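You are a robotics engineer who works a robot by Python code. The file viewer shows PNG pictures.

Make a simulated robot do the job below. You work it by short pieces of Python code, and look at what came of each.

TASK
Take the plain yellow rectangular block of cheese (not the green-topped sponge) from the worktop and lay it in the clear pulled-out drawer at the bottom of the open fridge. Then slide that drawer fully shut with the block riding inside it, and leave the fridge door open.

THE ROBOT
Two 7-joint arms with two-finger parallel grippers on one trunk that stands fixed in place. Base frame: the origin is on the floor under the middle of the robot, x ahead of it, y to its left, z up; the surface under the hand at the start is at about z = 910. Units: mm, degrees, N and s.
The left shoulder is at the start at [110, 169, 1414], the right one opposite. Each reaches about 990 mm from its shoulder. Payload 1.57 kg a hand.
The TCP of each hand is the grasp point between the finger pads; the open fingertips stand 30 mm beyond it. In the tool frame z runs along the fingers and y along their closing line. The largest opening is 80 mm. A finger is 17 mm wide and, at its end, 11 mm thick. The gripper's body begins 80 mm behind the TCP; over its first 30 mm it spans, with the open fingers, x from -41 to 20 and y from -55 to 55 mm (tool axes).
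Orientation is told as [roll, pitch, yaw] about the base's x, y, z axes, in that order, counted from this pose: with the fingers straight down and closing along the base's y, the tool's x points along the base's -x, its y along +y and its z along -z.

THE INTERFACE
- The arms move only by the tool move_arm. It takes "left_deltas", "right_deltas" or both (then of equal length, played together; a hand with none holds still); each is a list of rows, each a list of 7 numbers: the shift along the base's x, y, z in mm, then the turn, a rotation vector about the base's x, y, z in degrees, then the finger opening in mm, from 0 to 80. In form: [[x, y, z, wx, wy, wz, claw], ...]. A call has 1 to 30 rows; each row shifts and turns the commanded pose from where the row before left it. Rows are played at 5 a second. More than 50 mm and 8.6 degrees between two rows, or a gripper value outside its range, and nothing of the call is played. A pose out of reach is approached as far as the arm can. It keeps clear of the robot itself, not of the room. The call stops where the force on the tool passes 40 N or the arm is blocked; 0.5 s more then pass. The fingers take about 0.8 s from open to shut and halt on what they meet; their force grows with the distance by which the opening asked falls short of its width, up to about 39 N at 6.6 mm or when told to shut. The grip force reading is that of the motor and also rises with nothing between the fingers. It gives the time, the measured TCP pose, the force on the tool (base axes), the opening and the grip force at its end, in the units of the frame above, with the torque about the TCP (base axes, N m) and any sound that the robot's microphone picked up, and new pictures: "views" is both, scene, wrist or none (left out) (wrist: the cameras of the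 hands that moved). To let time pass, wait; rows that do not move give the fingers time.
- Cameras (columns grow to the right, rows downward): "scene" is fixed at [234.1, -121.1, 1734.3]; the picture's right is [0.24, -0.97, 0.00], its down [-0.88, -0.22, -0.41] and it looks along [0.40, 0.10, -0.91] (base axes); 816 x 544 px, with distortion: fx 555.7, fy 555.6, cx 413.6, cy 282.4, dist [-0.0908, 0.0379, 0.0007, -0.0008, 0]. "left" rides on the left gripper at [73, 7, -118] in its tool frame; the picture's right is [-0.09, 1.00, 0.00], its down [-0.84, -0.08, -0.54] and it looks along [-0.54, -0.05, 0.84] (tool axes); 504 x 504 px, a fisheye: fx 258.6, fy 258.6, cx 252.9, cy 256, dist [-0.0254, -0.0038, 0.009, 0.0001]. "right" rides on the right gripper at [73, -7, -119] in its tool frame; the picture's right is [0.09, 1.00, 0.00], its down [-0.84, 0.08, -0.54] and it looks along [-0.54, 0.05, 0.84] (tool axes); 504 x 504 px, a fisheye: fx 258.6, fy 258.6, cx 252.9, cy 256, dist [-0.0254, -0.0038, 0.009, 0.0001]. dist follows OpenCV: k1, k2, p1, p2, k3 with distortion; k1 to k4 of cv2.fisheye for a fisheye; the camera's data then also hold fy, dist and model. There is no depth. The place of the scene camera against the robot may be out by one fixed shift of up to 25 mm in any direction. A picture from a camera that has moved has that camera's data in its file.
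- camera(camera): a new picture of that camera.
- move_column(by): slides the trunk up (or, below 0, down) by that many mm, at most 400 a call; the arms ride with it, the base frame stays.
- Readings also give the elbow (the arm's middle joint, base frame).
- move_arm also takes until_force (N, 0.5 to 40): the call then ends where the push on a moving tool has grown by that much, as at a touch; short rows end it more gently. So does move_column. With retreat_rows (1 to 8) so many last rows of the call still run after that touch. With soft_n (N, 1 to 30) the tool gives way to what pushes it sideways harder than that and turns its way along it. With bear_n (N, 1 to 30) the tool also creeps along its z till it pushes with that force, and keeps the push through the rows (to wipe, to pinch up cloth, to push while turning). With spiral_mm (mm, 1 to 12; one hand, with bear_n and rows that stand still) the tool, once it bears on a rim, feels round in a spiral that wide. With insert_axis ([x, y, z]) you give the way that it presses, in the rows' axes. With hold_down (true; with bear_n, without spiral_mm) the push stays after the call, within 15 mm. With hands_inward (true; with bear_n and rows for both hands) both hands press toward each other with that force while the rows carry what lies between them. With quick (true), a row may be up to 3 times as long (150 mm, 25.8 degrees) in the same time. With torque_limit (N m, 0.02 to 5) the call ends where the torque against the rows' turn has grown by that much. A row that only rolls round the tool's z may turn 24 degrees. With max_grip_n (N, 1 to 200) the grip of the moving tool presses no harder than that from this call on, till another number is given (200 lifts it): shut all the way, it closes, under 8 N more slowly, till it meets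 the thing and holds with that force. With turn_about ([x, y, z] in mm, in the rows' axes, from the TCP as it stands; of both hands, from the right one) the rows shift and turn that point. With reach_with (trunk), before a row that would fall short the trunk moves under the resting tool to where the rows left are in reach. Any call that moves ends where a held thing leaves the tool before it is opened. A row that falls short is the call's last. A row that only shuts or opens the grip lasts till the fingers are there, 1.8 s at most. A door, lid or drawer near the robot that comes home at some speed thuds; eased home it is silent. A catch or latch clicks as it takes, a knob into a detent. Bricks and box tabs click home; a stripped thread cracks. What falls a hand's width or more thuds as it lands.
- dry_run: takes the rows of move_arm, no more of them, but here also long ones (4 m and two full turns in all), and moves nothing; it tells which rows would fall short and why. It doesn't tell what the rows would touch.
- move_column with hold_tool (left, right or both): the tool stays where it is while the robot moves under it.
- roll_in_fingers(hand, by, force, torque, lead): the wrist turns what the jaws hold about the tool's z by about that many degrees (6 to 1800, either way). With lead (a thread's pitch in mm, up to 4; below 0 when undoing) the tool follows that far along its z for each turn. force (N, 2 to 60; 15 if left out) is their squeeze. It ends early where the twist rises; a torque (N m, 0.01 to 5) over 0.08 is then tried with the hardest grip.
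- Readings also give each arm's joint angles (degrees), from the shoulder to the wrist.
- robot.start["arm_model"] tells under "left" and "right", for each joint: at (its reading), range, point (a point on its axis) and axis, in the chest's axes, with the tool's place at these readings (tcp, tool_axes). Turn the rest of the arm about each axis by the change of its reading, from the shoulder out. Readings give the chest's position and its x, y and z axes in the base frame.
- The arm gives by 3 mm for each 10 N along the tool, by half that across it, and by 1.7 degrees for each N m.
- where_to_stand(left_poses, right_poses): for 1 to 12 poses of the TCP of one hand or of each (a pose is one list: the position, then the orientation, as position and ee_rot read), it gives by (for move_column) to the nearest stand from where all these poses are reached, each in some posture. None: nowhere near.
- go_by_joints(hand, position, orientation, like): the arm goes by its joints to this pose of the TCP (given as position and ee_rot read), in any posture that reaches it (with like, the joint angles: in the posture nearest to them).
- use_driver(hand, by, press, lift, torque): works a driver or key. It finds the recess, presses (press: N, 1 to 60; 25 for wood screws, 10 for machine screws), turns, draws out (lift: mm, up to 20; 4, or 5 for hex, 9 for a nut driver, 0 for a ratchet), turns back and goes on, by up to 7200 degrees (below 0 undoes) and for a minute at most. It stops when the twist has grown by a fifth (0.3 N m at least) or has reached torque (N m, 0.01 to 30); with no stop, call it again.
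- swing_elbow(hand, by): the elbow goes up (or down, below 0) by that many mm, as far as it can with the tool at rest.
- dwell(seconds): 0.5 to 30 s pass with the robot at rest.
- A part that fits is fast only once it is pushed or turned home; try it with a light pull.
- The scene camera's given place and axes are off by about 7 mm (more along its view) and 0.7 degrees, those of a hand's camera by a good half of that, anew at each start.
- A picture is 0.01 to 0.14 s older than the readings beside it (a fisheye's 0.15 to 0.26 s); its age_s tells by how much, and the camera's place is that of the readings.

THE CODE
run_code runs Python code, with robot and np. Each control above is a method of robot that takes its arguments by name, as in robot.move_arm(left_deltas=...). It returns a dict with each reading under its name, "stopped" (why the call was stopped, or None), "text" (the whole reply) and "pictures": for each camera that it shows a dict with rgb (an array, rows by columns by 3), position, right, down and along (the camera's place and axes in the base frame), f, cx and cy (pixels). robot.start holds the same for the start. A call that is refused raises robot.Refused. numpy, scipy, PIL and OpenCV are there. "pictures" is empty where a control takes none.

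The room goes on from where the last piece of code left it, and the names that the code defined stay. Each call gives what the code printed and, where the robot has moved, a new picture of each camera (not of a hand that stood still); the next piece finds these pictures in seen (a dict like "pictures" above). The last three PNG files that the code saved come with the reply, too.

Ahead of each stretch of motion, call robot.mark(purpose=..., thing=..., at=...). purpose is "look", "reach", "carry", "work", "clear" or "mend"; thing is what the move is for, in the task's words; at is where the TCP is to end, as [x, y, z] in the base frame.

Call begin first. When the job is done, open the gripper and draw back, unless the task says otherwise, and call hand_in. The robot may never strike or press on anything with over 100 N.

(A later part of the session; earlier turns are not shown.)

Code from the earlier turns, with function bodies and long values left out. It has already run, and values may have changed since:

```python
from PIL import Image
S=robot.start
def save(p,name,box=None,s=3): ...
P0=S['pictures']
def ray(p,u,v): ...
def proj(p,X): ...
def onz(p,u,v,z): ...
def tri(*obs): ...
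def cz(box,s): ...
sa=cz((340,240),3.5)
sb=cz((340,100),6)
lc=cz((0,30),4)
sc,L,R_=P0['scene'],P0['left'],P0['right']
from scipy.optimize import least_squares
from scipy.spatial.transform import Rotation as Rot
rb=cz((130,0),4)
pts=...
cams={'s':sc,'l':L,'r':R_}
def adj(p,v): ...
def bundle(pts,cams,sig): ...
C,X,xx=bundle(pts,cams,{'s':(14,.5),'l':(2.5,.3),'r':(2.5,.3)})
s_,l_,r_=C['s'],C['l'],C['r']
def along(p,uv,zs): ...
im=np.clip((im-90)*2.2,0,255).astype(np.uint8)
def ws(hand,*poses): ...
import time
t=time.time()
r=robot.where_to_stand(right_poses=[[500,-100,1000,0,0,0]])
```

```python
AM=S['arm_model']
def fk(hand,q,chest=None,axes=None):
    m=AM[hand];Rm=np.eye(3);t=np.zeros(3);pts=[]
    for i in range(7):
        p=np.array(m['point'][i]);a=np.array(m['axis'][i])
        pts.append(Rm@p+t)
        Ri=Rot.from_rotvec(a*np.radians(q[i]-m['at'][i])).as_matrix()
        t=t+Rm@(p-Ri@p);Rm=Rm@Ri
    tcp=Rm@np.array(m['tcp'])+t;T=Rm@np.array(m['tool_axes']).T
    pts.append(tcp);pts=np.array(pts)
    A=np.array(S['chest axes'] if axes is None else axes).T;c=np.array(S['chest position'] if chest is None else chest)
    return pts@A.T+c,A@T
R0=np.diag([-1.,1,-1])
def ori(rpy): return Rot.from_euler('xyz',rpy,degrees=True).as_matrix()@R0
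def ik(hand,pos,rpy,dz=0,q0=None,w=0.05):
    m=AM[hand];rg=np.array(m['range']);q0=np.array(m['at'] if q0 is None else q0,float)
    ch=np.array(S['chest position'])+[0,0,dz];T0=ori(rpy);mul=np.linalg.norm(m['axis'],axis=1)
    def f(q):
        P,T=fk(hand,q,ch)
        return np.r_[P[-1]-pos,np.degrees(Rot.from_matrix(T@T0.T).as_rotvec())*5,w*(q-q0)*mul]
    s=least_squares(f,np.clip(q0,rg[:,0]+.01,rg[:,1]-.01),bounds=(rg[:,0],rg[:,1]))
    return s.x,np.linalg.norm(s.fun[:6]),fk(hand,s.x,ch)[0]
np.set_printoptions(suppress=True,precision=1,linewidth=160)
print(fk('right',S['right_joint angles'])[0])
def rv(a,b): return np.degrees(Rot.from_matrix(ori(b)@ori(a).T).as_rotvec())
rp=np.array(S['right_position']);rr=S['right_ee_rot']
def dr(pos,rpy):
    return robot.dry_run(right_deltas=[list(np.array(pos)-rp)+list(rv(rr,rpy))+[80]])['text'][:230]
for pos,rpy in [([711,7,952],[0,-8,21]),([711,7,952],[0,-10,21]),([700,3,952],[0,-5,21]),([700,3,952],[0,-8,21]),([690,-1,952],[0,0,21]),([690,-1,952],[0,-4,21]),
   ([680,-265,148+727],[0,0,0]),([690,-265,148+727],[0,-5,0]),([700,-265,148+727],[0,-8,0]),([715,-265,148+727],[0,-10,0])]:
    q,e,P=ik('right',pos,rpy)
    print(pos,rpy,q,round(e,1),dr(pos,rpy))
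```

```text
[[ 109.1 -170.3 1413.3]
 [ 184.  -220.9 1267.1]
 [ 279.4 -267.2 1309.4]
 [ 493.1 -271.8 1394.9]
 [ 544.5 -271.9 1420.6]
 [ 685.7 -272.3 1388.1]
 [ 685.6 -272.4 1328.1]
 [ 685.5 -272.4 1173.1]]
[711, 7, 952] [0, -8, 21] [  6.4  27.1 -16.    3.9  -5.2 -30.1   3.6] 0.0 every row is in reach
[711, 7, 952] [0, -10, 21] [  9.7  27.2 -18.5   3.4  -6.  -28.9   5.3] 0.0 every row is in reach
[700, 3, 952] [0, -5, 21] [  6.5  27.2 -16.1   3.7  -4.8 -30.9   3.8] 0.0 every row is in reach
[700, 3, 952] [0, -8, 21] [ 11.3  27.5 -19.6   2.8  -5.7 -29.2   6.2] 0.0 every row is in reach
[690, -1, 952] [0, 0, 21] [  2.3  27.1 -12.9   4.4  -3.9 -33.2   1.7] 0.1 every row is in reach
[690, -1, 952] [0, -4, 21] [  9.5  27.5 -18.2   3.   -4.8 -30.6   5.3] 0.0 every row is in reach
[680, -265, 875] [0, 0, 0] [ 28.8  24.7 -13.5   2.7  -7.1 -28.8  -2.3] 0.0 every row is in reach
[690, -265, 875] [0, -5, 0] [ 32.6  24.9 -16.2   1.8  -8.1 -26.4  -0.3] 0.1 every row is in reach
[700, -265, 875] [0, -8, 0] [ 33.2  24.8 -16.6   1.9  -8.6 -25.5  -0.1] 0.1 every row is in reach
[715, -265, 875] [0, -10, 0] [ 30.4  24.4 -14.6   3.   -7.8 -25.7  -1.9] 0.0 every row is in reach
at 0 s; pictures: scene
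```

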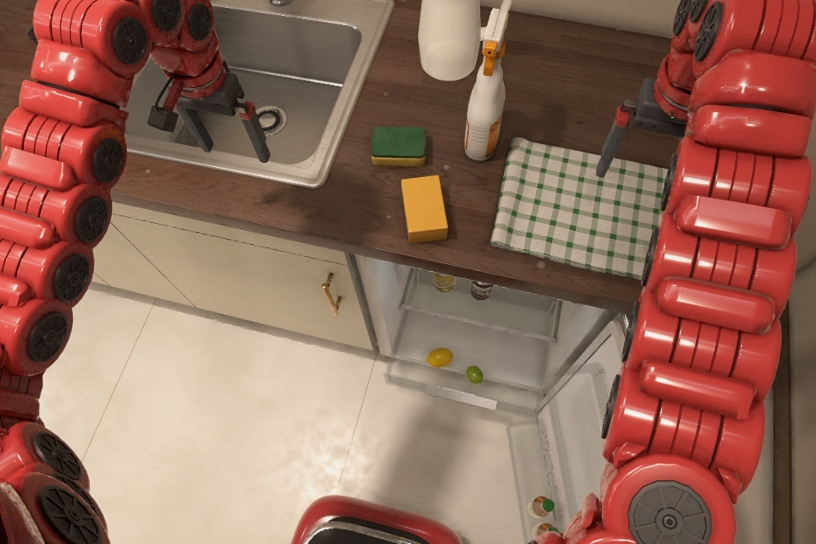

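```python
from scipy.interpolate import CubicSpline
from scipy.spatial.transform import Slerp
def path(wps,n,grip,ease=True):
    # wps: list of (pos,rpy); smooth curve through them, n rows
    Pp=np.array([w[0] for w in wps],float);Rs=Rot.from_matrix([ori(w[1]) for w in wps])
    d=np.linalg.norm(np.diff(Pp,axis=0),axis=1)+3*np.degrees((Rs[1:]*Rs[:-1].inv()).magnitude())+1e-6
    s=np.r_[0,np.cumsum(d)]/d.sum()
    cs=CubicSpline(s,Pp,bc_type='natural');sl=Slerp(s,Rs)
    u=np.linspace(0,1,n+1)
    if ease: u=0.45*u+0.55*(3*u**2-2*u**3)
    u=np.clip(u,0,s[-1]);Pn=cs(u);Rn=sl(u)
    g=np.interp(np.arange(1,n+1),[0,n],grip) if np.ndim(grip) else [grip]*n
    rows=[list(Pn[i+1]-Pn[i])+list(np.degrees((Rn[i+1]*Rn[i].inv()).as_rotvec()))+[float(g[i])] for i in range(n)]
    return [[float(v) for v in r] for r in rows],Pn,Rn
def mx(rows): a=np.array(rows);return np.linalg.norm(a[:,:3],axis=1).max().round(1),np.linalg.norm(a[:,3:6],axis=1).max().round(1)
G=np.array([709.,6.5,950.]);GO=[0,-8,21.3]
PRE=G-ori(GO)[:,2]*70
rows1,Pn,Rn=path([(rp,rr),([690,-90,1105],[0,-5,15]),(PRE,GO)],10,80)
print(mx(rows1),Pn)
def follow(hand,Pn,Rn,q,dz=0,show=True):
    for p,r in zip(Pn[1:],Rn[1:]):
        rpy=Rot.from_matrix(r.as_matrix()@R0).as_euler('xyz',degrees=True)
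        q,e,P=ik(hand,p,rpy,dz,q)
        if show:print(p,q,round(e,1),'J3',P[2],'elbow',P[3])
    return q
q=follow('right',Pn,Rn,S['right_joint angles'])
rows2,Pn2,Rn2=path([(PRE,GO),(G,GO)],3,80)
q=follow('right',Pn2,Rn2,q)
rows3,Pn3,Rn3=path([(G,GO),([690,0,1005],GO),([525,-20,1030],[0,-8,10])],8,80)
q=follow('right',Pn3,Rn3,q)
print(robot.dry_run(right_deltas=rows1+rows2+rows3)['text'])
lp=np.array(S['left_position']);lr=S['left_ee_rot']
for tgt,o in(([520,300,1106],[0,0,0]),([520,450,1106],[0,0,20]),([510,350,1060],[0,0,10]),([520,520,1106],[0,0,28])):
    rl,Pl,Rl=path([(lp,lr),(tgt,o)],8,80)
    print(tgt,robot.dry_run(left_deltas=rl)['text'][:300])
```

```text
(np.float64(39.7), np.float64(3.2)) [[ 692.  -270.7 1170.1]
 [ 691.3 -252.2 1166. ]
 [ 690.3 -225.6 1159.7]
 [ 689.3 -193.4 1151.2]
 [ 688.6 -158.  1139.5]
 [ 688.8 -122.  1123.9]
 [ 690.1  -88.  1103.6]
 [ 692.5  -57.6 1079.5]
 [ 695.4  -31.8 1055.2]
 [ 698.   -11.2 1034.2]
 [ 699.9    3.  1019.3]]
[ 691.3 -252.2 1166. ] [ 32.6  37.  -15.6   2.1  12.  -38.6   0.7] 0.0 J3 [ 282.2 -263.5 1307.7] elbow [ 497.3 -259.7 1389.6]
[ 690.3 -225.6 1159.7] [ 34.6  37.  -18.6   2.3  14.  -38.2   3.3] 0.0 J3 [ 279.  -269.2 1307.7] elbow [ 495.  -249.3 1384.8]
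[ 689.3 -193.4 1151.2] [ 35.   37.  -21.    2.3  15.3 -37.5   5.4] 0.0 J3 [ 278.3 -270.4 1307.7] elbow [ 493.5 -233.1 1380.4]
[ 688.6 -158.  1139.5] [ 34.1  36.8 -22.9   2.2  15.5 -36.6   6.9] 0.0 J3 [ 280.2 -268.  1306.7] elbow [ 493.3 -213.1 1374.1]
[ 688.8 -122.  1123.9] [ 32.1  36.2 -24.3   2.3  14.5 -35.7   8.1] 0.0 J3 [ 284.4 -262.7 1303.5] elbow [ 494.6 -191.2 1364. ]
[ 690.1  -88.  1103.6] [ 29.3  35.2 -25.    2.3  11.9 -34.7   8.5] 0.0 J3 [ 290.3 -254.7 1297.8] elbow [ 497.4 -168.8 1349.7]
[ 692.5  -57.6 1079.5] [ 25.7  33.9 -25.    2.4   8.4 -33.7   9.1] 0.0 J3 [ 296.8 -244.1 1290.2] elbow [ 501.3 -147.1 1332.3]
[ 695.4  -31.8 1055.2] [ 21.9  32.5 -24.4   2.6   4.8 -32.8   9. ] 0.0 J3 [ 302.7 -231.9 1281.9] elbow [ 505.  -127.  1313.8]
[ 698.   -11.2 1034.2] [ 18.2  31.2 -23.3   2.8   1.7 -32.1   8.5] 0.0 J3 [ 306.9 -219.7 1274.5] elbow [ 507.9 -109.9 1297.1]
[ 699.9    3.  1019.3] [ 15.4  30.4 -22.3   3.   -0.3 -31.6   8. ] 0.0 J3 [ 309.3 -209.9 1269.3] elbow [ 509.5  -97.4 1284.7]
[702.6   4.  999. ] [ 13.6  29.3 -21.2   3.2  -2.4 -31.1   7. ] 0.0 J3 [ 310.4 -203.7 1263.2] elbow [ 512.1  -93.2 1269.5]
[706.3   5.5 970.3] [ 10.5  27.9 -19.    3.6  -4.7 -30.5   5.4] 0.0 J3 [ 311.3 -192.5 1254.5] elbow [ 515.2  -86.2 1246.6]
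[709.    6.5 950. ] [  7.6  26.8 -17.    4.1  -5.9 -30.2   3.8] 0.0 J3 [ 311.3 -182.3 1248.5] elbow [ 516.8  -80.4 1229.3]
[703.3   4.2 971.2] [ 11.9  28.  -20.1   3.4  -4.8 -30.3   6. ] 0.0 J3 [ 310.7 -197.6 1255.3] elbow [ 513.6  -89.  1249.2]
[692.9   0.7 999.6] [ 17.3  29.6 -23.9   2.7  -2.  -30.7   8.8] 0.0 J3 [ 307.8 -216.7 1265. ] elbow [ 506.2 -100.4 1274.4]
[ 674.1   -3.3 1024. ] [ 23.9  31.5 -28.5   2.    1.8 -30.8  14. ] 0.0 J3 [ 301.  -238.9 1275.8] elbow [ 492.  -112.4 1297.6]
[ 645.9   -7.5 1037.9] [ 31.6  33.3 -34.1   1.5   6.5 -30.7  20.3] 0.0 J3 [ 288.9 -263.3 1286.6] elbow [ 470.6 -124.6 1313.3]
[ 611.7  -11.5 1041.7] [ 33.4  37.  -36.   -1.6  17.2 -27.8  22.7] 6.5 J3 [ 281.  -265.6 1307.7] elbow [ 452.9 -117.1 1344.6]
[ 576.5  -15.1 1038.9] [ 32.   37.  -36.   -2.6  18.2 -27.5  24.8] 31.7 J3 [ 283.3 -261.5 1307.7] elbow [ 451.6 -108.9 1344.6]
[ 545.9  -18.  1033.9] [ 30.1  37.  -36.   -4.2  19.  -26.1  26.3] 51.4 J3 [ 286.2 -255.6 1307.7] elbow [ 449.3  -97.4 1344.6]
[ 525.  -20. 1030.] [ 28.2  37.  -36.   -5.8  19.6 -24.4  27.2] 63.4 J3 [ 289.  -249.6 1307.7] elbow [ 446.7  -86.1 1344.6]
right hand would fall short: row 18, 19, 20, 21 (row 18: joint 3, 6 at its end (1 is at the shoulder); short by 37.0 mm and 2.0 degrees; the last pose is in reach with the trunk moved by 100.0 mm; with reach_with the robot looks for a place from which the rows are in reach)
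[520, 300, 1106] left hand would fall short: row 3, 4, 5, 6, 7, 8 (row 3: joint 3, 6 at its end (1 is at the shoulder); short by 14.0 mm and 0.0 degrees; no clear posture reaches the last pose from here; it does with the tool turned by [21.0, -21.0, 0.0] degrees about the base axes; with reach_with the robot looks f
[520, 450, 1106] left hand would fall short: row 4, 5, 6, 7, 8 (row 4: joint 3, 6 at its end (1 is at the shoulder); short by 32.0 mm and 3.0 degrees; no clear posture reaches the last pose from here; it does with the tool turned by [-14.0, 6.0, 0.0] degrees about the base axes; with reach_with the robot looks for a
[510, 350, 1060] left hand would fall short: row 3, 4, 5, 6, 7, 8 (row 3: joint 3, 6 at its end (1 is at the shoulder); short by 19.0 mm and 1.0 degrees; the last pose is in reach with the trunk moved by 150.0 mm; with reach_with the robot looks for a place from which the rows are in reach)
[520, 520, 1106] every row is in reach
at 0 s; pictures: scene
```

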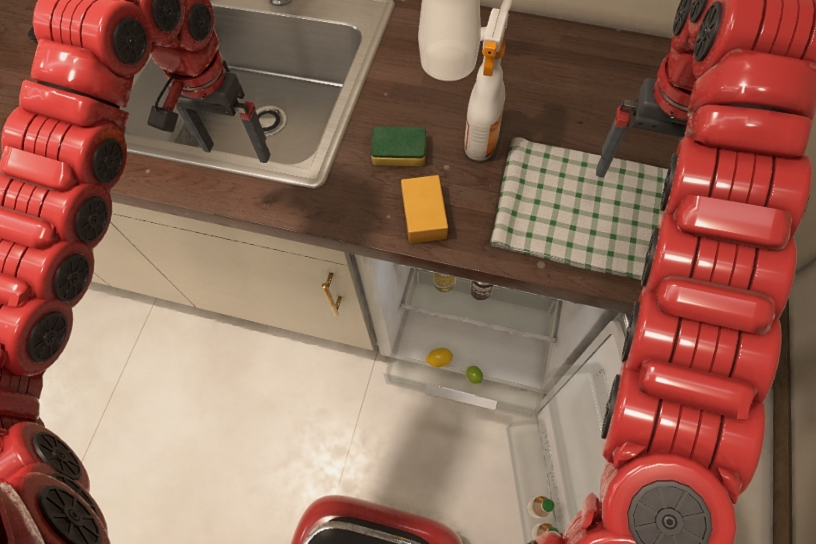

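```python
for tgt,o in [([535,-20,985],[0,-8,21]),([535,40,985],[0,-8,21]),([535,90,985],[0,-8,21]),([535,130,1000],[0,-8,25]),([535,0,985],[0,0,21]),([535,50,995],[0,0,21]),([535,100,1010],[0,0,21]),([535,0,1000],[0,8,21]),([535,-50,985],[0,8,10])]:
    rows3,Pn3,Rn3=path([(G,GO),([695,5,tgt[2]-5],GO),([640,(tgt[1]+7)/2.5,tgt[2]],GO),(tgt,o)],8,80)
    qq=follow('right',Pn3,Rn3,ik('right',G,GO)[0],show=False);P,_=fk('right',qq)
    print(tgt,o,qq,P[2],P[3],robot.dry_run(right_deltas=rows1+rows2+rows3)['text'][:150])
```

```text
[535, -20, 985] [0, -8, 21] [  6.   37.  -20.7 -17.   22.7 -10.9  -5.2] [ 305.6 -175.9 1307.7] [ 477.1  -40.9 1380.9] right hand would fall short: row 17, 18, 19, 20, 21 (row 17: joint 2, 3 at its end (1 is at the shoulder); short by 27.0 mm and 0.0 degrees; the last 
[535, 40, 985] [0, -8, 21] [ 19.6  37.  -36.   -8.5  19.4 -19.3  21.6] [ 298.8 -221.9 1307.7] [ 430.3  -36.6 1344.6] right hand would fall short: row 17, 18, 19, 20, 21 (row 17: joint 2, 3 at its end (1 is at the shoulder); short by 22.0 mm and 0.0 degrees; the last 
[535, 90, 985] [0, -8, 21] [ 14.8  36.9 -36.   -7.2  17.  -20.8  29. ] [ 302.6 -205.9 1307.2] [ 418.4  -10.3 1343.8] right hand would fall short: row 17, 18, 19, 20, 21 (row 17: joint 2, 3 at its end (1 is at the shoulder); short by 15.0 mm and 0.0 degrees; the last 
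[535, 130, 1000] [0, -8, 25] [ 12.9  35.9 -36.   -4.2  12.9 -24.2  31.1] [ 305.6 -200.  1301.5] [ 416.7   -1.1 1334.7] right hand would fall short: row 19, 20, 21 (row 19: joint 3, 6 at its end (1 is at the shoulder); short by 12.0 mm and 0.0 degrees; the last pose is 
[535, 0, 985] [0, 0, 21] [ 25.7  37.  -36.   -7.5  21.8 -22.9  15.7] [ 292.2 -241.8 1307.7] [ 442.7  -71.6 1344.6] right hand would fall short: row 17, 18, 19, 20, 21 (row 17: joint 2, 3 at its end (1 is at the shoulder); short by 35.0 mm and 1.0 degrees; the last 
[535, 50, 995] [0, 0, 21] [ 21.3  36.9 -36.   -5.7  20.3 -25.   23. ] [ 297.4 -227.8 1306.9] [ 434.8  -46.8 1343.3] right hand would fall short: row 17, 18, 19, 20, 21 (row 17: joint 2, 3 at its end (1 is at the shoulder); short by 27.0 mm and 1.0 degrees; the last 
[535, 100, 1010] [0, 0, 21] [ 18.2  34.7 -36.   -1.7  13.5 -29.2  31.7] [ 303.8 -218.7 1294.8] [ 434.7  -31.6 1324. ] right hand would fall short: row 18, 19, 20, 21 (row 18: joint 3, 6 at its end (1 is at the shoulder); short by 11.0 mm and 0.0 degrees; the last pose
[535, 0, 1000] [0, 8, 21] [ 28.2  35.8 -36.   -4.1  19.5 -29.1  18.5] [ 290.9 -250.8 1301.2] [ 450.6  -88.3 1334.3] right hand would fall short: row 17, 18, 19, 20, 21 (row 17: joint 3, 6 at its end (1 is at the shoulder); short by 14.0 mm and 1.0 degrees; the last 
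[535, -50, 985] [0, 8, 10] [ 33.2  36.4 -36.   -6.4  22.1 -26.4  20.8] [ 282.3 -265.9 1304.1] [ 454.9 -117.6 1338.9] right hand would fall short: row 16, 17, 18, 19 (row 16: joint 2, 3 at its end (1 is at the shoulder); short by 18.0 mm and 0.0 degrees; the last pose
at 0 s; pictures: scene
```

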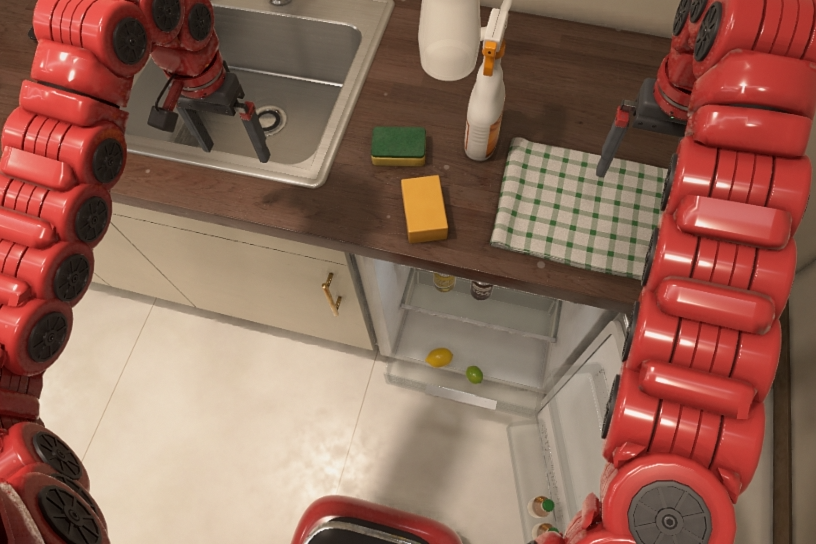

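```python
import re
def short(t):
    return 'OK' if t.startswith('every') else t[28:170]
def tryp(wps,n=8):
    rows3,Pn3,Rn3=path(wps,n,80)
    return short(robot.dry_run(right_deltas=rows1+rows2+rows3)['text'])
for y,yaw,pitch in[(130,25,0),(160,30,-8),(160,30,0),(190,35,-8),(110,25,6)]:
    print('arc',y,yaw,pitch,tryp([(G,GO),([697,12,985],GO),([640,y*.5,995],[0,(pitch-8)/2,(yaw+21)/2]),([545,y,990],[0,pitch,yaw])]))
for up in (60,100,150):
    for y,pitch in[(0,-8),(50,-8),(0,0),(50,0)]:
        print('up',up,y,pitch,tryp([(G,GO),([545,y,985-up],[0,pitch,15])]))
```

```text
arc 130 25 0  row 20, 21 (row 20: joint 2, 3 at its end (1 is at the shoulder); short by 10.0 mm and 0.0 degrees; the last pose is in reach with the trunk 
arc 160 30 -8  row 19, 20, 21 (row 19: joint 2, 3 at its end (1 is at the shoulder); short by 25.0 mm and 1.0 degrees; another posture of the arm reaches th
arc 160 30 0 OK
arc 190 35 -8  row 20, 21 (row 20: joint 2, 3 at its end (1 is at the shoulder); short by 11.0 mm and 1.0 degrees; another posture of the arm reaches the la
arc 110 25 6 OK
up 60 0 -8  row 17, 18, 19, 20, 21 (row 17: joint 2, 3 at its end (1 is at the shoulder); short by 17.0 mm and 1.0 degrees; another posture of the arm re
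up 60 50 -8  row 17, 18, 19, 20, 21 (row 17: joint 2, 3 at its end (1 is at the shoulder); short by 8.0 mm and 0.0 degrees; another posture of the arm rea
up 60 0 0  row 18, 19, 20, 21 (row 18: joint 2, 3 at its end (1 is at the shoulder); short by 23.0 mm and 1.0 degrees; the last pose is in reach with th
up 60 50 0  row 18, 19, 20, 21 (row 18: joint 2, 3 at its end (1 is at the shoulder); short by 7.0 mm and 0.0 degrees; another posture of the arm reaches
up 100 0 -8  row 17, 18, 19, 20, 21 (row 17: joint 2, 3 at its end (1 is at the shoulder); short by 10.0 mm and 0.0 degrees; another posture of the arm re
up 100 50 -8  row 18, 19, 20, 21 (row 18: joint 2, 3 at its end (1 is at the shoulder); short by 26.0 mm and 1.0 degrees; another posture of the arm reache
up 100 0 0  row 18, 19, 20, 21 (row 18: joint 2, 3 at its end (1 is at the shoulder); short by 9.0 mm and 0.0 degrees; another posture of the arm reaches
up 100 50 0  row 20, 21 (row 20: joint 2, 3 at its end (1 is at the shoulder); short by 24.0 mm and 1.0 degrees; another posture of the arm reaches the la
up 150 0 -8  row 18, 19, 20, 21 (row 18: joint 2, 3 at its end (1 is at the shoulder); short by 20.0 mm and 1.0 degrees; another posture of the arm reache
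up 150 50 -8  row 19, 20 (row 19: joint 2, 3 at its end (1 is at the shoulder); short by 11.0 mm and 0.0 degrees; another posture of the arm reaches the la
up 150 0 0 OK
up 150 50 0 OK
at 0 s; pictures: scene
```

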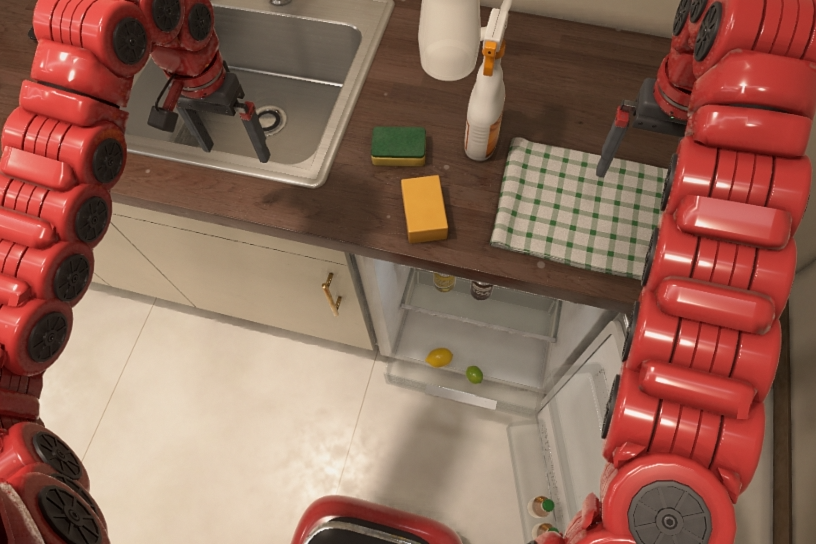

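```python
save(P0['scene'],'a.png',(290,230,400,370),7)
save(P0['left'],'b.png',(170,110,270,180),10)
save(P0['right'],'c.png',(330,110,470,190),8)
```

```text
at 0 s; pictures: a.png, b.png, c.png
```

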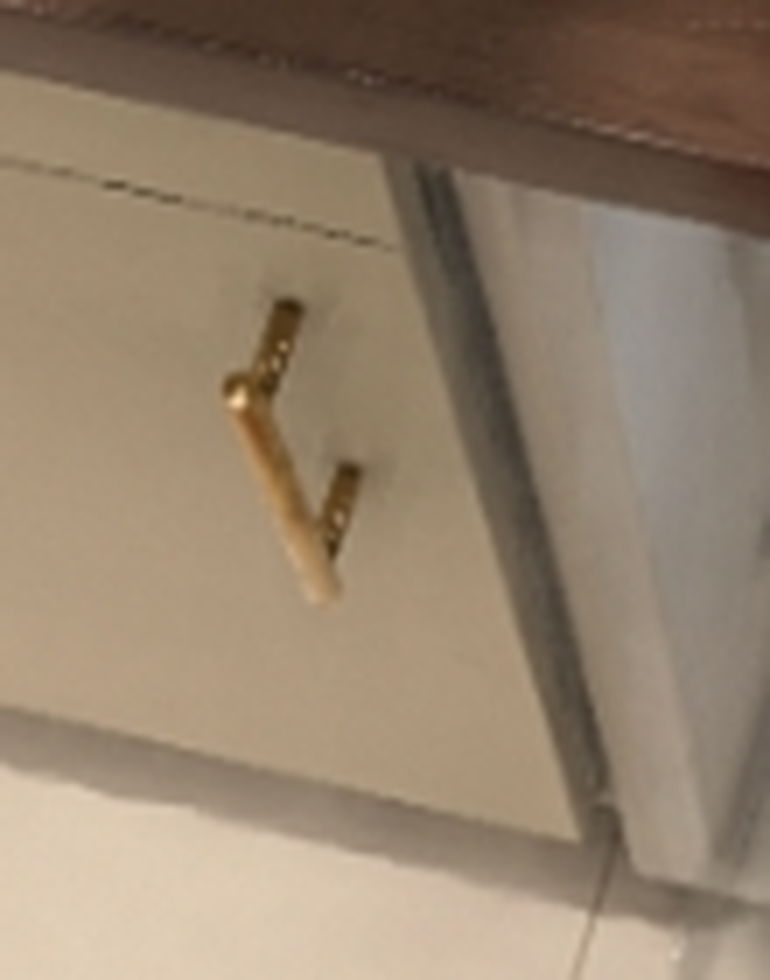

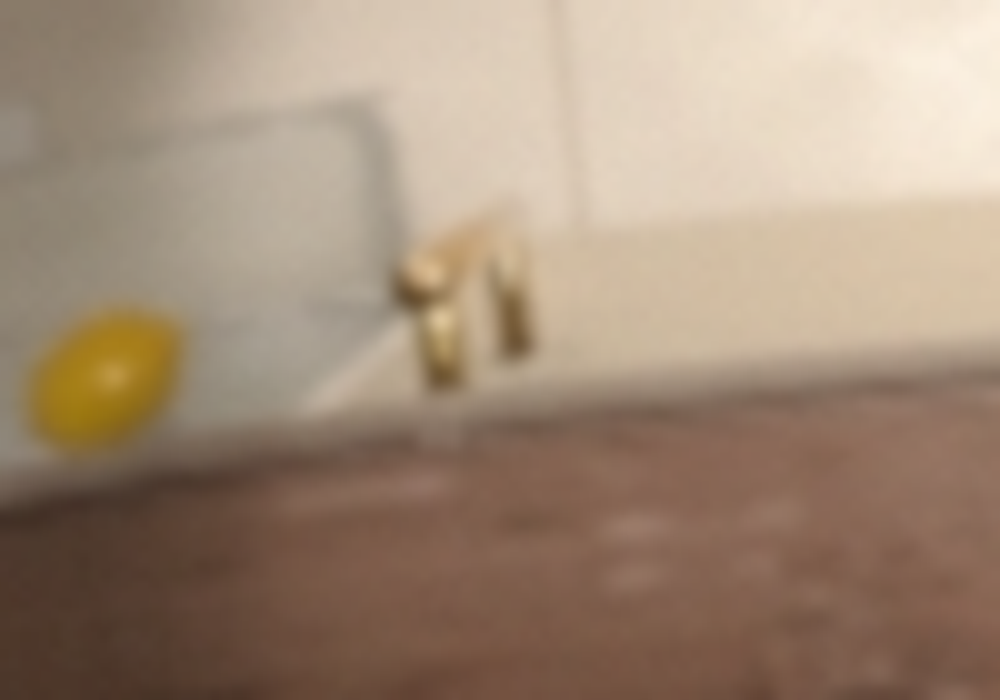

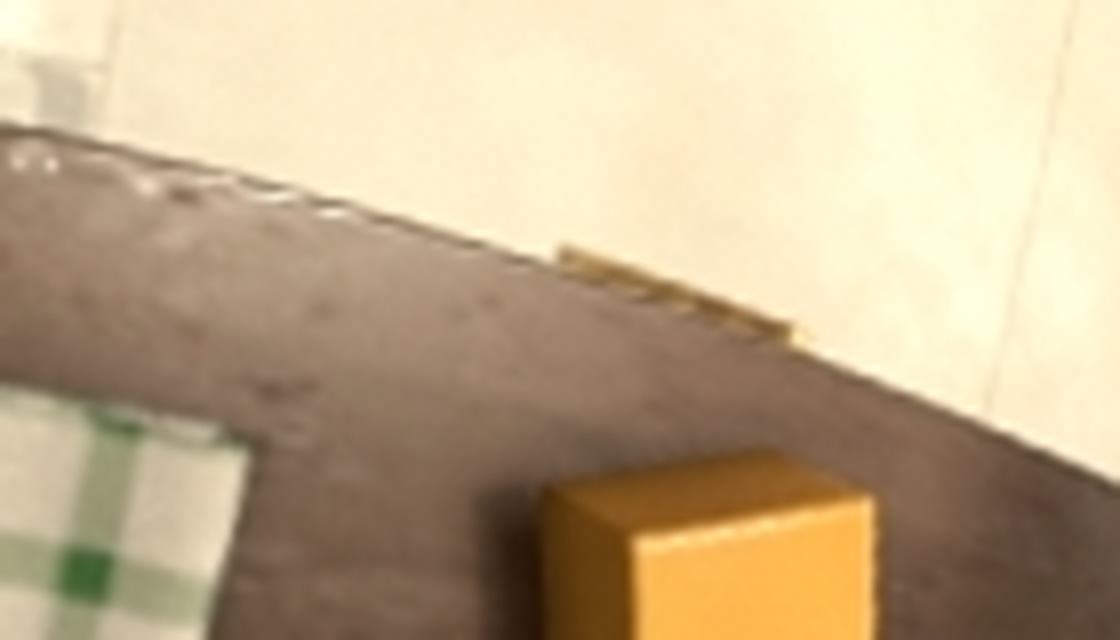

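```python
a_=cz((290,230),7);b_=cz((170,110),10);c_=cz((330,110),8)
pts2=dict(pts)
pts2['cab_top']={'s':a_(240,390),'l':b_(422,278),'r':c_(797,340)}
pts2['cab_bot']={'s':a_(325,595),'l':b_(505,213),'r':c_(562,258)}
pts2['cab_p1']={'s':a_(290,303),'l':b_(445,385)}
pts2['cab_p2']={'s':a_(350,468),'l':b_(517,355)}
del pts2['towel']
C,X,xx=bundle(pts2,cams,{'s':(14,.5),'l':(2.5,.3),'r':(2.5,.3)})
s_,l_,r_=C['s'],C['l'],C['r']
print([onz(r_,*c_(*uv),912).round(0) for uv in[(0,120),(550,265),(1120,490)]],[onz(l_,*b_(*uv),912).round(0) for uv in[(0,500),(500,415),(1000,375)]],[onz(s_,*a_(*uv),912).round(0) for uv in[(170,45),(600,130)]])
for x,y,z,yaw,pitch in[(525,190,1025,20,0),(525,170,1025,20,4),(525,190,1010,20,0),(525,210,1025,20,0),(520,150,1020,20,8),(525,190,1025,30,0)]:
    print(x,y,z,yaw,pitch,tryp([(G,GO),([698,14,990],GO),([640,y*.5,z-5],[0,(pitch-8)/2,(yaw+21)/2]),([x,y,z],[0,pitch,yaw])]))
```

```text
s [-0.5 14.1 -6.1  0.6  0.7  0. ]
l [-2.9  0.1  5.2 -0.3 -0.1 -0.4]
r [ 3.  -0.4 -3.7 -0.3 -0.1 -0. ]
c_farL [745.5  54.5 950.6] {'s': [0.2, -0.5], 'l': [0.1, -0.2], 'r': [0.1, -0.2]}
c_farR [769.8  -3.7 949.5] {'s': [-0.3, -0.3], 'l': [-0.1, 0.1], 'r': [-0.2, -0.4]}
c_nearR [673.7 -40.7 950.1] {'s': [-0.2, 0.2], 'l': [-0.1, 0.2], 'r': [-0.1, 0.0]}
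c_nearL [652.1  17.7 948.3] {'s': [-0.3, -0.1], 'l': [-0.3, -0.6], 'r': [-0.4, 0.6]}
c_nearLb [651.5  16.5 912.3] {'s': [0.3, 0.1], 'l': [0.0, -0.3], 'r': [0.2, 0.4]}
c_nearRb [673.8 -41.1 912.8] {'s': [-0.0, -0.1], 'r': [-0.0, -0.1]}
spot [816.2  -8.9 910.6] {'s': [0.4, 0.1], 'l': [0.2, 0.2], 'r': [0.3, -0.1]}
spot2 [692.7  65.1 910.4] {'s': [-0.1, 0.2], 'l': [-0.0, 0.2]}
lemon [704.2 -44.9 116.5] {'s': [-0.1, 0.1], 'l': [-0.0, 0.1]}
lime [ 680.2 -158.2  107.6] {'s': [-0.1, 0.1], 'l': [-0.1, 0.2]}
hL [584.5 -33.3 198.7] {'s': [-0.2, -0.1], 'l': [-0.2, -0.7], 'r': [-0.3, 0.4]}
hR [ 585.  -230.5  202.9] {'s': [-0.1, -0.0], 'l': [0.1, 0.5], 'r': [-0.2, -0.5]}
cap1 [ 356.3 -402.8  251.2] {'s': [0.0, -0.0], 'l': [-0.1, -0.1], 'r': [0.0, 0.1]}
cap2 [ 293.3 -425.8  251.6] {'l': [-0.0, -0.1], 'r': [0.0, 0.1]}
cap3 [ 230.4 -447.2  252.8] {'l': [-0.0, -0.0], 'r': [0.0, 0.0]}
cab_top [629.8 197.6 683.8] {'s': [0.2, 0.3], 'l': [0.1, 0.1], 'r': [0.3, 0.2]}
cab_bot [629.9 195.  517.6] {'s': [0.6, -0.2], 'l': [0.4, -0.1], 'r': [0.2, -0.5]}
cab_p1 [663.4 195.8 674.1] {'s': [-0.5, 0.6], 'l': [-0.2, 3.8]}
cab_p2 [667.  195.5 540.5] {'s': [0.1, -0.1], 'l': [0.1, -0.2]}
[array([ 628., -170.,  912.]), array([628., -51., 912.]), array([630., 132., 912.])] [array([628., 178., 912.]), array([627., 243., 912.]), array([629., 304., 912.])] [array([626., 176., 912.]), array([628.,  69., 912.])]
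525 190 1025 20 0 OK
525 170 1025 20 4 OK
525 190 1010 20 0 OK
525 210 1025 20 0 OK
520 150 1020 20 8 OK
525 190 1025 30 0 OK
at 0 s; pictures: scene
```

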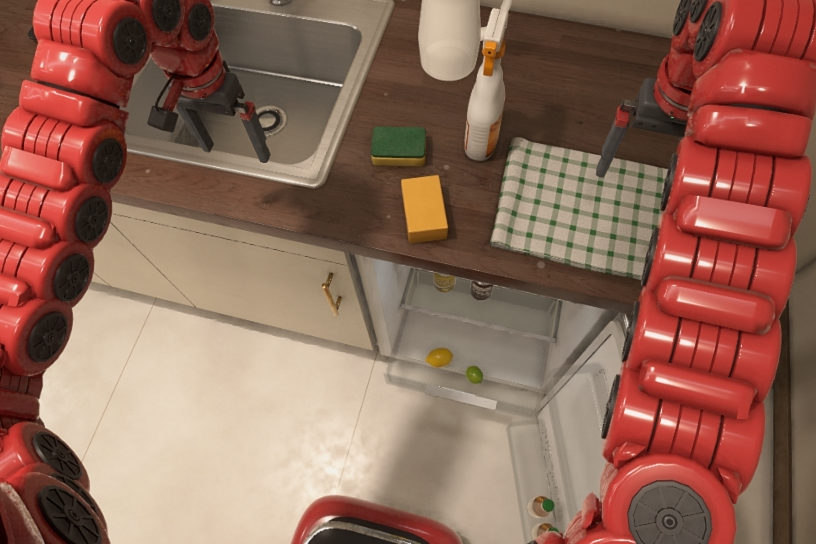

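```python
for pos,rpy in [([690,-265,125+727],[0,-8,0]),([700,-265,120+727],[0,-8,0]),([680,-265,120+727],[0,-8,0])]:
    print(pos,dr(pos,rpy))
G=np.array([709.,6.5,947.]);GO=[0,-8,21.3]
PRE=G-ori(GO)[:,2]*70
rows1,Pn,Rn=path([(rp,rr),([690,-90,1105],[0,-5,15]),(PRE,GO)],10,80)
robot.mark(purpose='reach',thing='block of cheese',at=G.tolist())
r=robot.move_arm(right_deltas=rows1,views='both')
print(r['text'])
```

```text
[690, -265, 852] every row is in reach
[700, -265, 847] every row is in reach
[680, -265, 847] every row is in reach
time_s: 3.6
left_position: [654.1, 284.5, 1104.7]
left_ee_rot: [-0.2, 0.1, 0.0]
left_contact_force: [0.0, 0.7, -0.2]
left_moment: [-0.01, 0.03, 0.0]
left_gripper_width: 80.0
left_finger_force: 0.0
left_joint angles: [57.5, 32.8, -29.7, 5.9, 8.3, -39.2, 5.4]
left_elbow: [457.5, 304.3, 1327.3]
right_position: [697.1, 0.2, 1018.3]
right_ee_rot: [-0.1, -8.1, 21.5]
right_contact_force: [-0.5, 0.7, 0.1]
right_moment: [0.01, 0.01, 0.0]
right_gripper_width: 80.0
right_finger_force: 0.1
right_joint angles: [25.1, 31.5, -27.5, 1.4, 2.4, -30.0, 8.8]
right_elbow: [493.9, -109.7, 1285.8]
right joints allow a turn about the tool's z of: [170.0, -180.0]
trunk travel left (down, up): [-727.0, 163.0]
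chest position: [3.9, 0.0, 1330.5]
chest axes: [[1.0, 0.0, -0.0034], [0.0, 1.0, -0.0007], [0.0034, 0.0007, 1.0]]
at 4 s; pictures: scene, right
```

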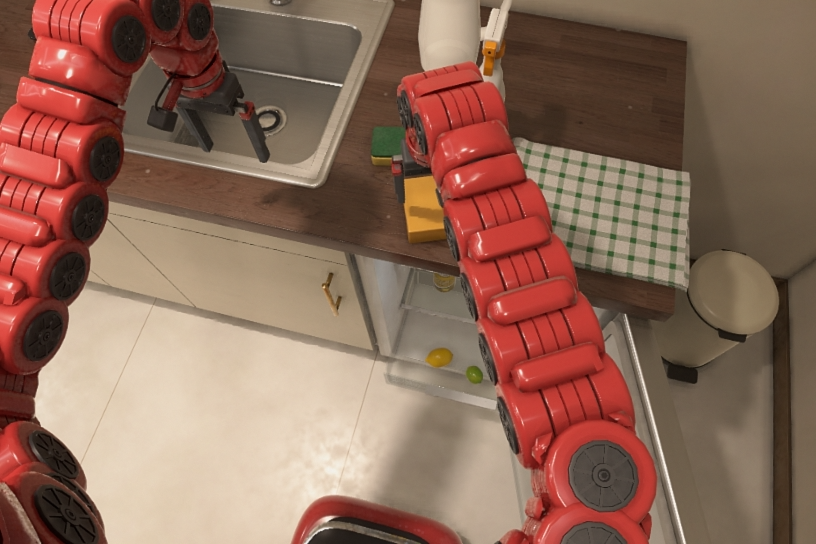

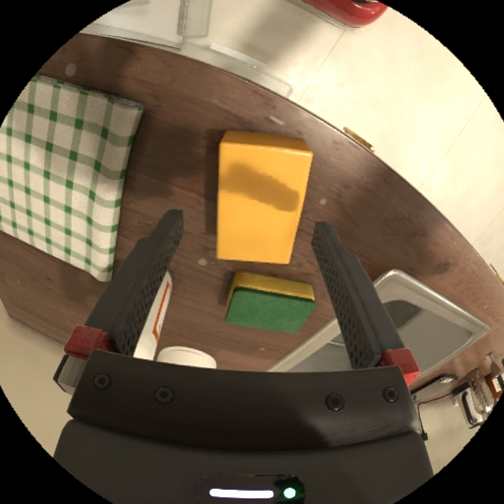

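```python
W1=seen['right'];S1=seen['scene']
save(W1,'a.png',(200,115,330,280),6)
save(W1,'b.png',(120,0,320,110),5)
for k in('c_farL','c_farR','c_nearR','c_nearL'): print(k,proj(W1,X[k]),(proj(W1,X[k])-[200,115]+.5)*6-.5)
print(W1['position'],W1['along'])
```

```text
c_farL [283.9 259.9] [505.6 871.7]
c_farR [215.2 255. ] [ 93.7 842.6]
c_nearR [217.6 144.4] [107.9 178.8]
c_nearL [304.8 153.6] [631.3 234.4]
[ 616.6  -39.  1127.2] [ 0.6  0.3 -0.8]
at 4 s; pictures: a.png, b.png
```

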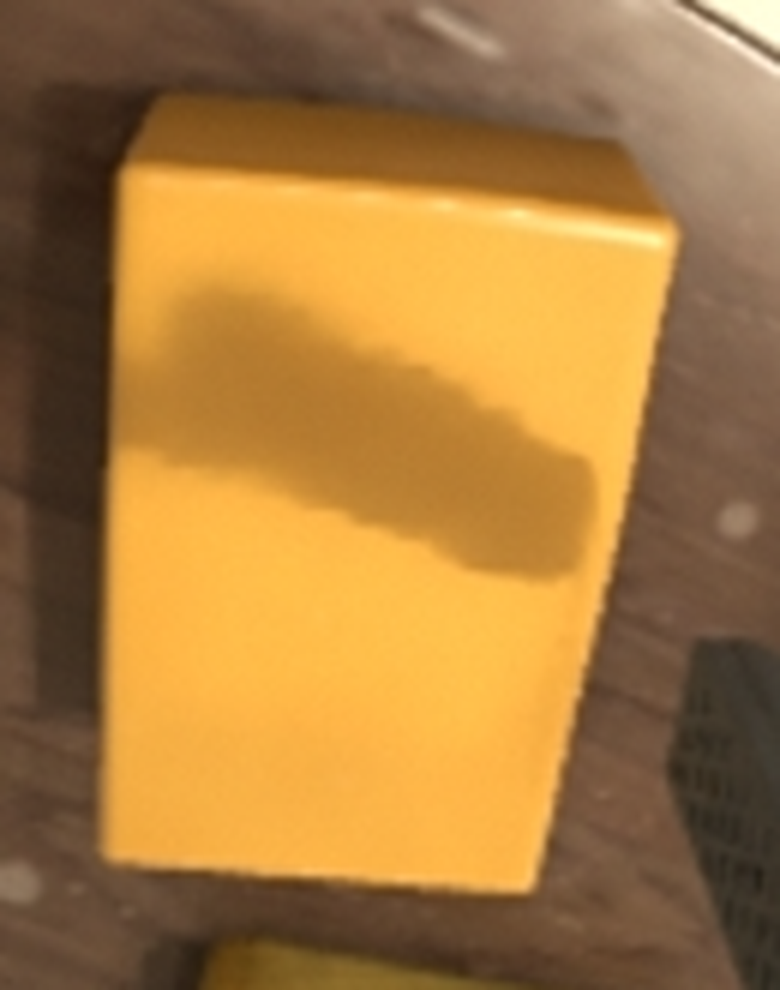

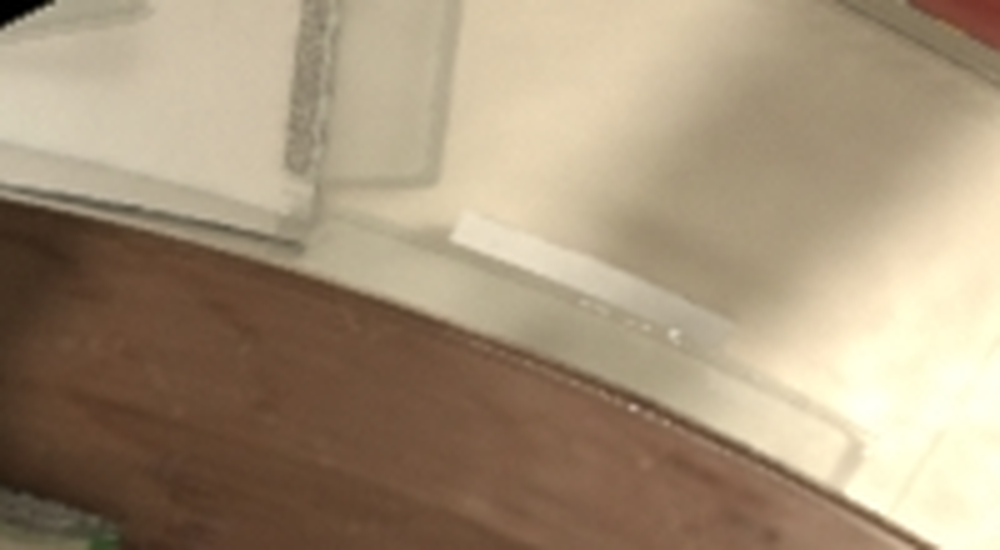

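```python
a_=cz((200,115),6)
cs=[(537,892),(103,860),(120,166),(680,232)]
def camcorr(p,ref=P0['right'],v=xx[12:18]):
    B0=np.array([ref['right'],ref['down'],ref['along']]).T;B=np.array([p['right'],p['down'],p['along']]).T
    M=B@np.linalg.inv(B0)
    return adj(p,np.r_[M@v[:3],M@v[3:]])
for p,z in((W1,950),(W1,954),(camcorr(W1),950)):
    Q=np.array([onz(p,*a_(*c),z) for c in cs]);d=(Q[0]+Q[1]-Q[2]-Q[3])/2
    print(Q.mean(0),np.linalg.norm(d),np.linalg.norm(Q[0]-Q[1]),np.linalg.norm(Q[2]-Q[3]),np.degrees(np.arctan2(d[1],d[0])))
T=ori(r['right_ee_rot']);tp=np.array(r['right_position'])
for p in (W1,camcorr(W1)):
    for uv in((182,211),(316,222)):
        o,d=ray(p,*uv);o=T.T@(o-tp);d=T.T@d;print(uv,o+d*(30-o[2])/d[2])
```

```text
[709.8  10.5 950. ] 106.93865112171378 67.2910096946496 66.38399080989674 21.386950370940067
[707.7   9.4 954. ] 104.52468608510623 65.7720252771631 64.88548085933473 21.386950370940077
[712.1   9.5 950. ] 105.0319137205711 66.05052627119076 65.12204998800132 21.33218314984201
(182, 211) [  6.9 -47.   30. ]
(316, 222) [ 6.6 40.3 30. ]
(182, 211) [  5.4 -47.4  30. ]
(316, 222) [ 5.3 37.8 30. ]
at 4 s; pictures: none, as the robot has not moved
```

```python
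im=Image.fromarray(W1['rgb']).crop((140,190,360,290)).resize((1540,700),Image.BICUBIC)
from PIL import ImageDraw
d=ImageDraw.Draw(im)
for y in(-40,40):
    for x in(-8.5,8.5):
        for z in(30,0):
            u=(proj(W1,tp+T@[x,y,z])-[140,190]+.5)*7
            d.ellipse([u[0]-4,u[1]-4,u[0]+4,u[1]+4],outline='red')
im.save('a.png')
```

```text
at 4 s; pictures: a.png
```

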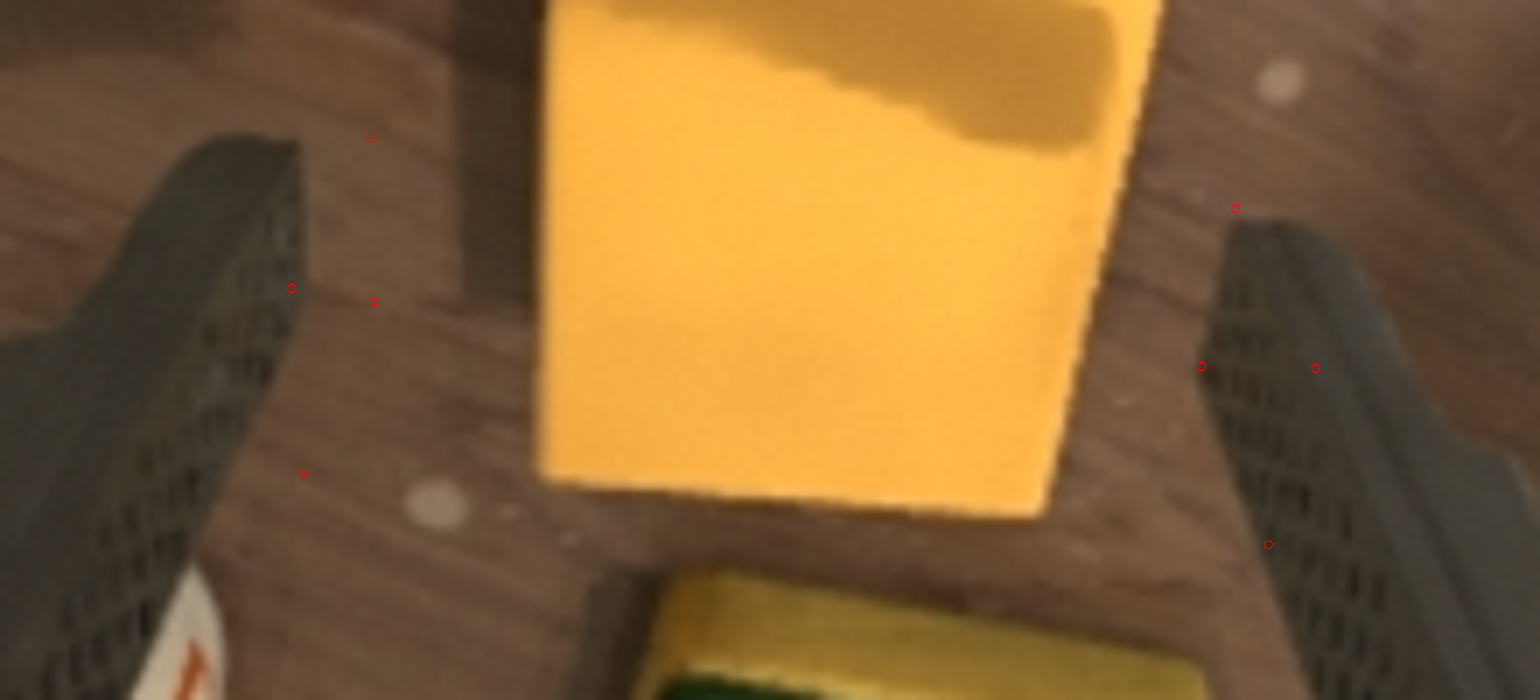

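```python
rows=[[0,5.5,-12,0,0,0,80],[2,4.5,-19,0,0,0,80],[3,1.3,-20,0,0,0,80],[2,0.7,-12,0,0,0,80],[1,0.3,-5,0,0,0,80]]
print(robot.dry_run(right_deltas=rows)['text'])
robot.mark(purpose='reach',thing='block of cheese',at=[705,12.5,950])
r=robot.move_arm(right_deltas=rows,views='wrist')
print(r['text'])
```

```text
every row is in reach
time_s: 5.0
left_position: [654.0, 284.6, 1104.8]
left_ee_rot: [-0.2, 0.1, 0.0]
left_contact_force: [-0.3, 0.0, -0.4]
left_moment: [-0.05, -0.01, -0.01]
left_gripper_width: 80.0
left_finger_force: 0.1
left_joint angles: [57.6, 32.8, -29.7, 5.9, 8.3, -39.2, 5.4]
left_elbow: [456.8, 301.2, 1326.6]
right_position: [706.1, 14.2, 947.9]
right_ee_rot: [0.0, -8.0, 21.5]
right_contact_force: [-0.3, 0.2, 0.1]
right_moment: [-0.01, 0.0, 0.02]
right_gripper_width: 80.0
right_finger_force: 0.0
right_joint angles: [14.6, 30.0, -21.4, -0.9, -1.0, -26.1, 6.9]
right_elbow: [504.8, -87.5, 1249.3]
right joints allow a turn about the tool's z of: [180.0, -170.0]
trunk travel left (down, up): [-727.0, 163.0]
chest position: [3.9, 0.0, 1330.5]
chest axes: [[1.0, -0.0001, -0.0035], [0.0001, 1.0, -0.0008], [0.0035, 0.0008, 1.0]]
at 5 s; pictures: scene, right
```

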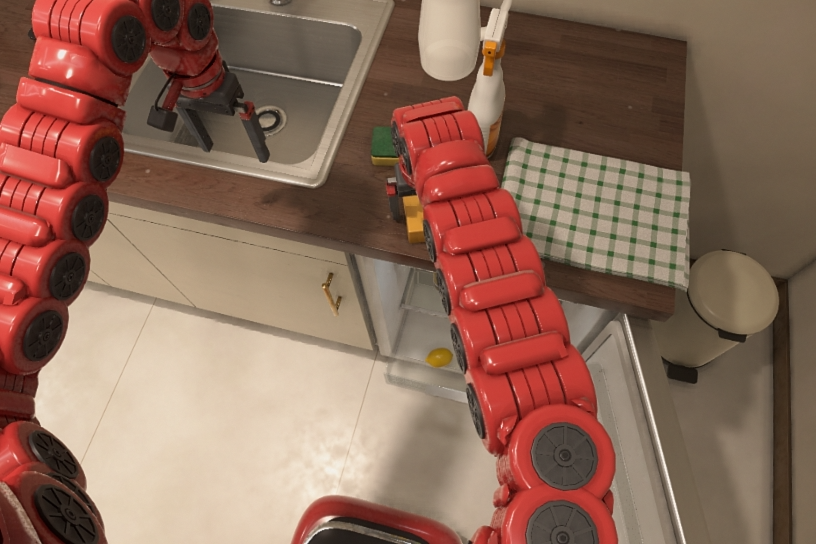

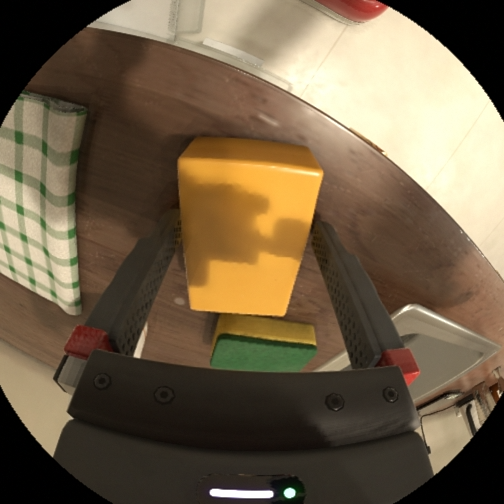

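```python
W2=seen['right']
r=robot.move_arm(right_deltas=[[0,0,0,0,0,0,0]],max_grip_n=18,views='wrist')
print(r['text'])
cur=np.array(r['right_position']);co=r['right_ee_rot']
E=([525,190,1025],[0,0,20])
rows3,Pn3,Rn3=path([(cur,co),([696,21,988],co),([640,100,1018],[0,-4,21]),E],11,0)
lp=np.array(r['left_position']);lr=r['left_ee_rot']
rl,Pl,Rl=path([(lp,lr),([608,420,1105],[0,0,14]),([510,540,1105],[0,0,30])],11,80)
print(mx(rows3),mx(rl),Pn3,Pl)
print(robot.dry_run(right_deltas=rows3,left_deltas=rl)['text'])
```

```text
time_s: 6.9
left_position: [654.1, 284.4, 1104.8]
left_ee_rot: [-0.2, 0.1, 0.0]
left_contact_force: [0.2, -0.4, -0.1]
left_mean force: [0.09, -0.08, -0.17]
left_moment: [0.01, 0.01, -0.02]
left_gripper_width: 80.0
left_finger_force: 0.0
left_joint angles: [57.6, 32.8, -29.7, 5.9, 8.3, -39.2, 5.4]
left_elbow: [458.8, 302.9, 1329.1]
right_position: [706.5, 14.5, 948.0]
right_ee_rot: [0.1, -7.9, 21.4]
right_contact_force: [1.3, -0.9, 1.4]
right_mean force: [0.53, -0.37, 0.85]
right_moment: [-0.1, -0.02, -0.04]
right_gripper_width: 61.7
right_finger_force: 17.2
right_joint angles: [14.3, 29.9, -21.2, -0.8, -1.0, -26.2, 6.8]
right_elbow: [504.8, -87.5, 1249.3]
right joints allow a turn about the tool's z of: [180.0, -170.0]
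trunk travel left (down, up): [-727.0, 163.0]
chest position: [3.9, -0.1, 1330.5]
chest axes: [[1.0, 0.0, -0.0034], [0.0, 1.0, -0.0007], [0.0034, 0.0007, 1.0]]
(np.float64(36.2), np.float64(1.2)) (np.float64(33.9), np.float64(3.5)) [[ 706.5   14.5  948. ]
 [ 702.7   15.9  965.4]
 [ 696.4   20.6  987.1]
 [ 685.8   34.2 1004.7]
 [ 670.2   57.8 1014.4]
 [ 650.2   86.9 1017.6]
 [ 627.   114.7 1018.6]
 [ 602.5  137.6 1019.9]
 [ 578.3  156.1 1021.4]
 [ 556.2  170.9 1022.8]
 [ 538.   182.2 1024.1]
 [ 525.   190.  1025. ]] [[ 654.1  284.4 1104.8]
 [ 650.1  300.4 1104.8]
 [ 644.2  322.8 1104.9]
 [ 636.3  350.1 1104.9]
 [ 626.1  380.1 1105. ]
 [ 612.7  410.9 1105. ]
 [ 595.9  440.3 1105. ]
 [ 576.4  467.3 1105. ]
 [ 556.2  491.4 1105. ]
 [ 537.2  512.  1105. ]
 [ 521.3  528.4 1105. ]
 [ 510.   540.  1105. ]]
every row is in reach
at 7 s; pictures: scene, right
```

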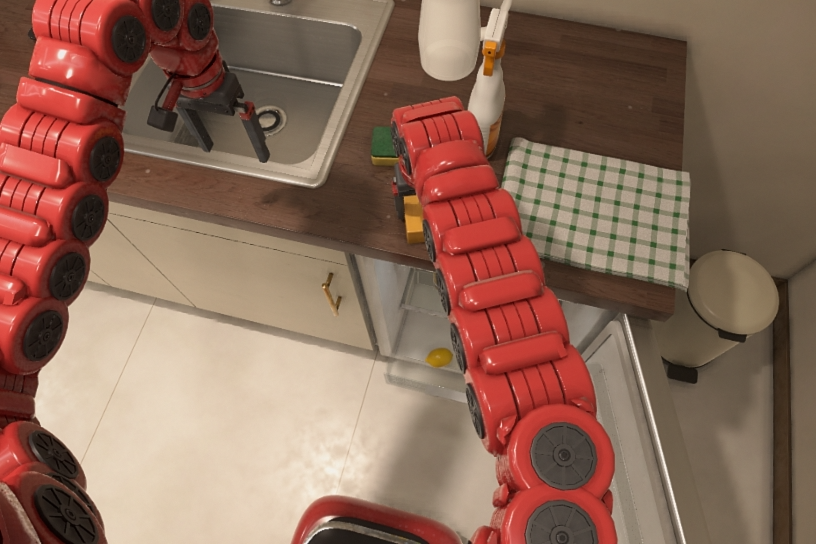

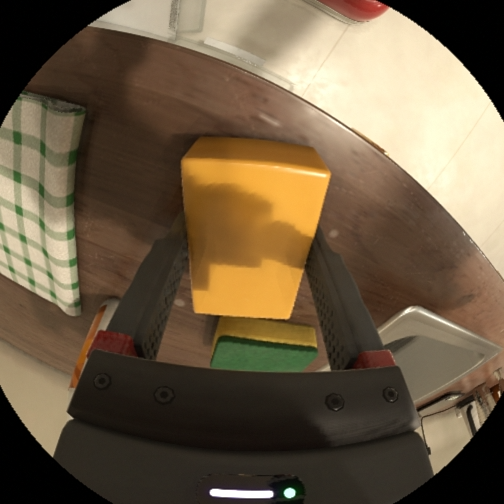

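```python
W3=seen['right']
robot.mark(purpose='carry',thing='block of cheese',at=[525,190,1025])
r=robot.move_arm(right_deltas=rows3,left_deltas=rl,views='both')
print(r['text'])
```

```text
time_s: 10.5
left_position: [509.6, 538.6, 1106.6]
left_ee_rot: [0.0, -0.1, 29.9]
left_contact_force: [0.1, 0.1, -0.2]
left_moment: [-0.03, 0.02, 0.01]
left_gripper_width: 80.0
left_finger_force: 0.0
left_joint angles: [93.4, 33.6, -32.5, 5.9, 11.0, -39.2, 6.3]
left_elbow: [327.9, 459.7, 1327.1]
right_position: [523.2, 189.3, 1025.4]
right_ee_rot: [0.0, -0.4, 19.7]
right_contact_force: [0.7, 0.6, -2.5]
right_moment: [0.02, 0.0, 0.03]
right_gripper_width: 61.7
right_finger_force: 15.0
right_joint angles: [11.9, 31.7, -35.1, 3.0, 4.5, -34.4, 39.4]
right_elbow: [419.1, 22.5, 1287.9]
left joints allow a turn about the tool's z of: [170.0, -160.0]
right joints allow a turn about the tool's z of: [140.0, -210.0]
trunk travel left (down, up): [-727.0, 163.0]
chest position: [3.7, 2.5, 1325.6]
chest axes: [[1.0, 0.0, -0.0029], [0.0, 1.0, -0.0018], [0.0029, 0.0018, 1.0]]
at 11 s; pictures: scene, right, left
```

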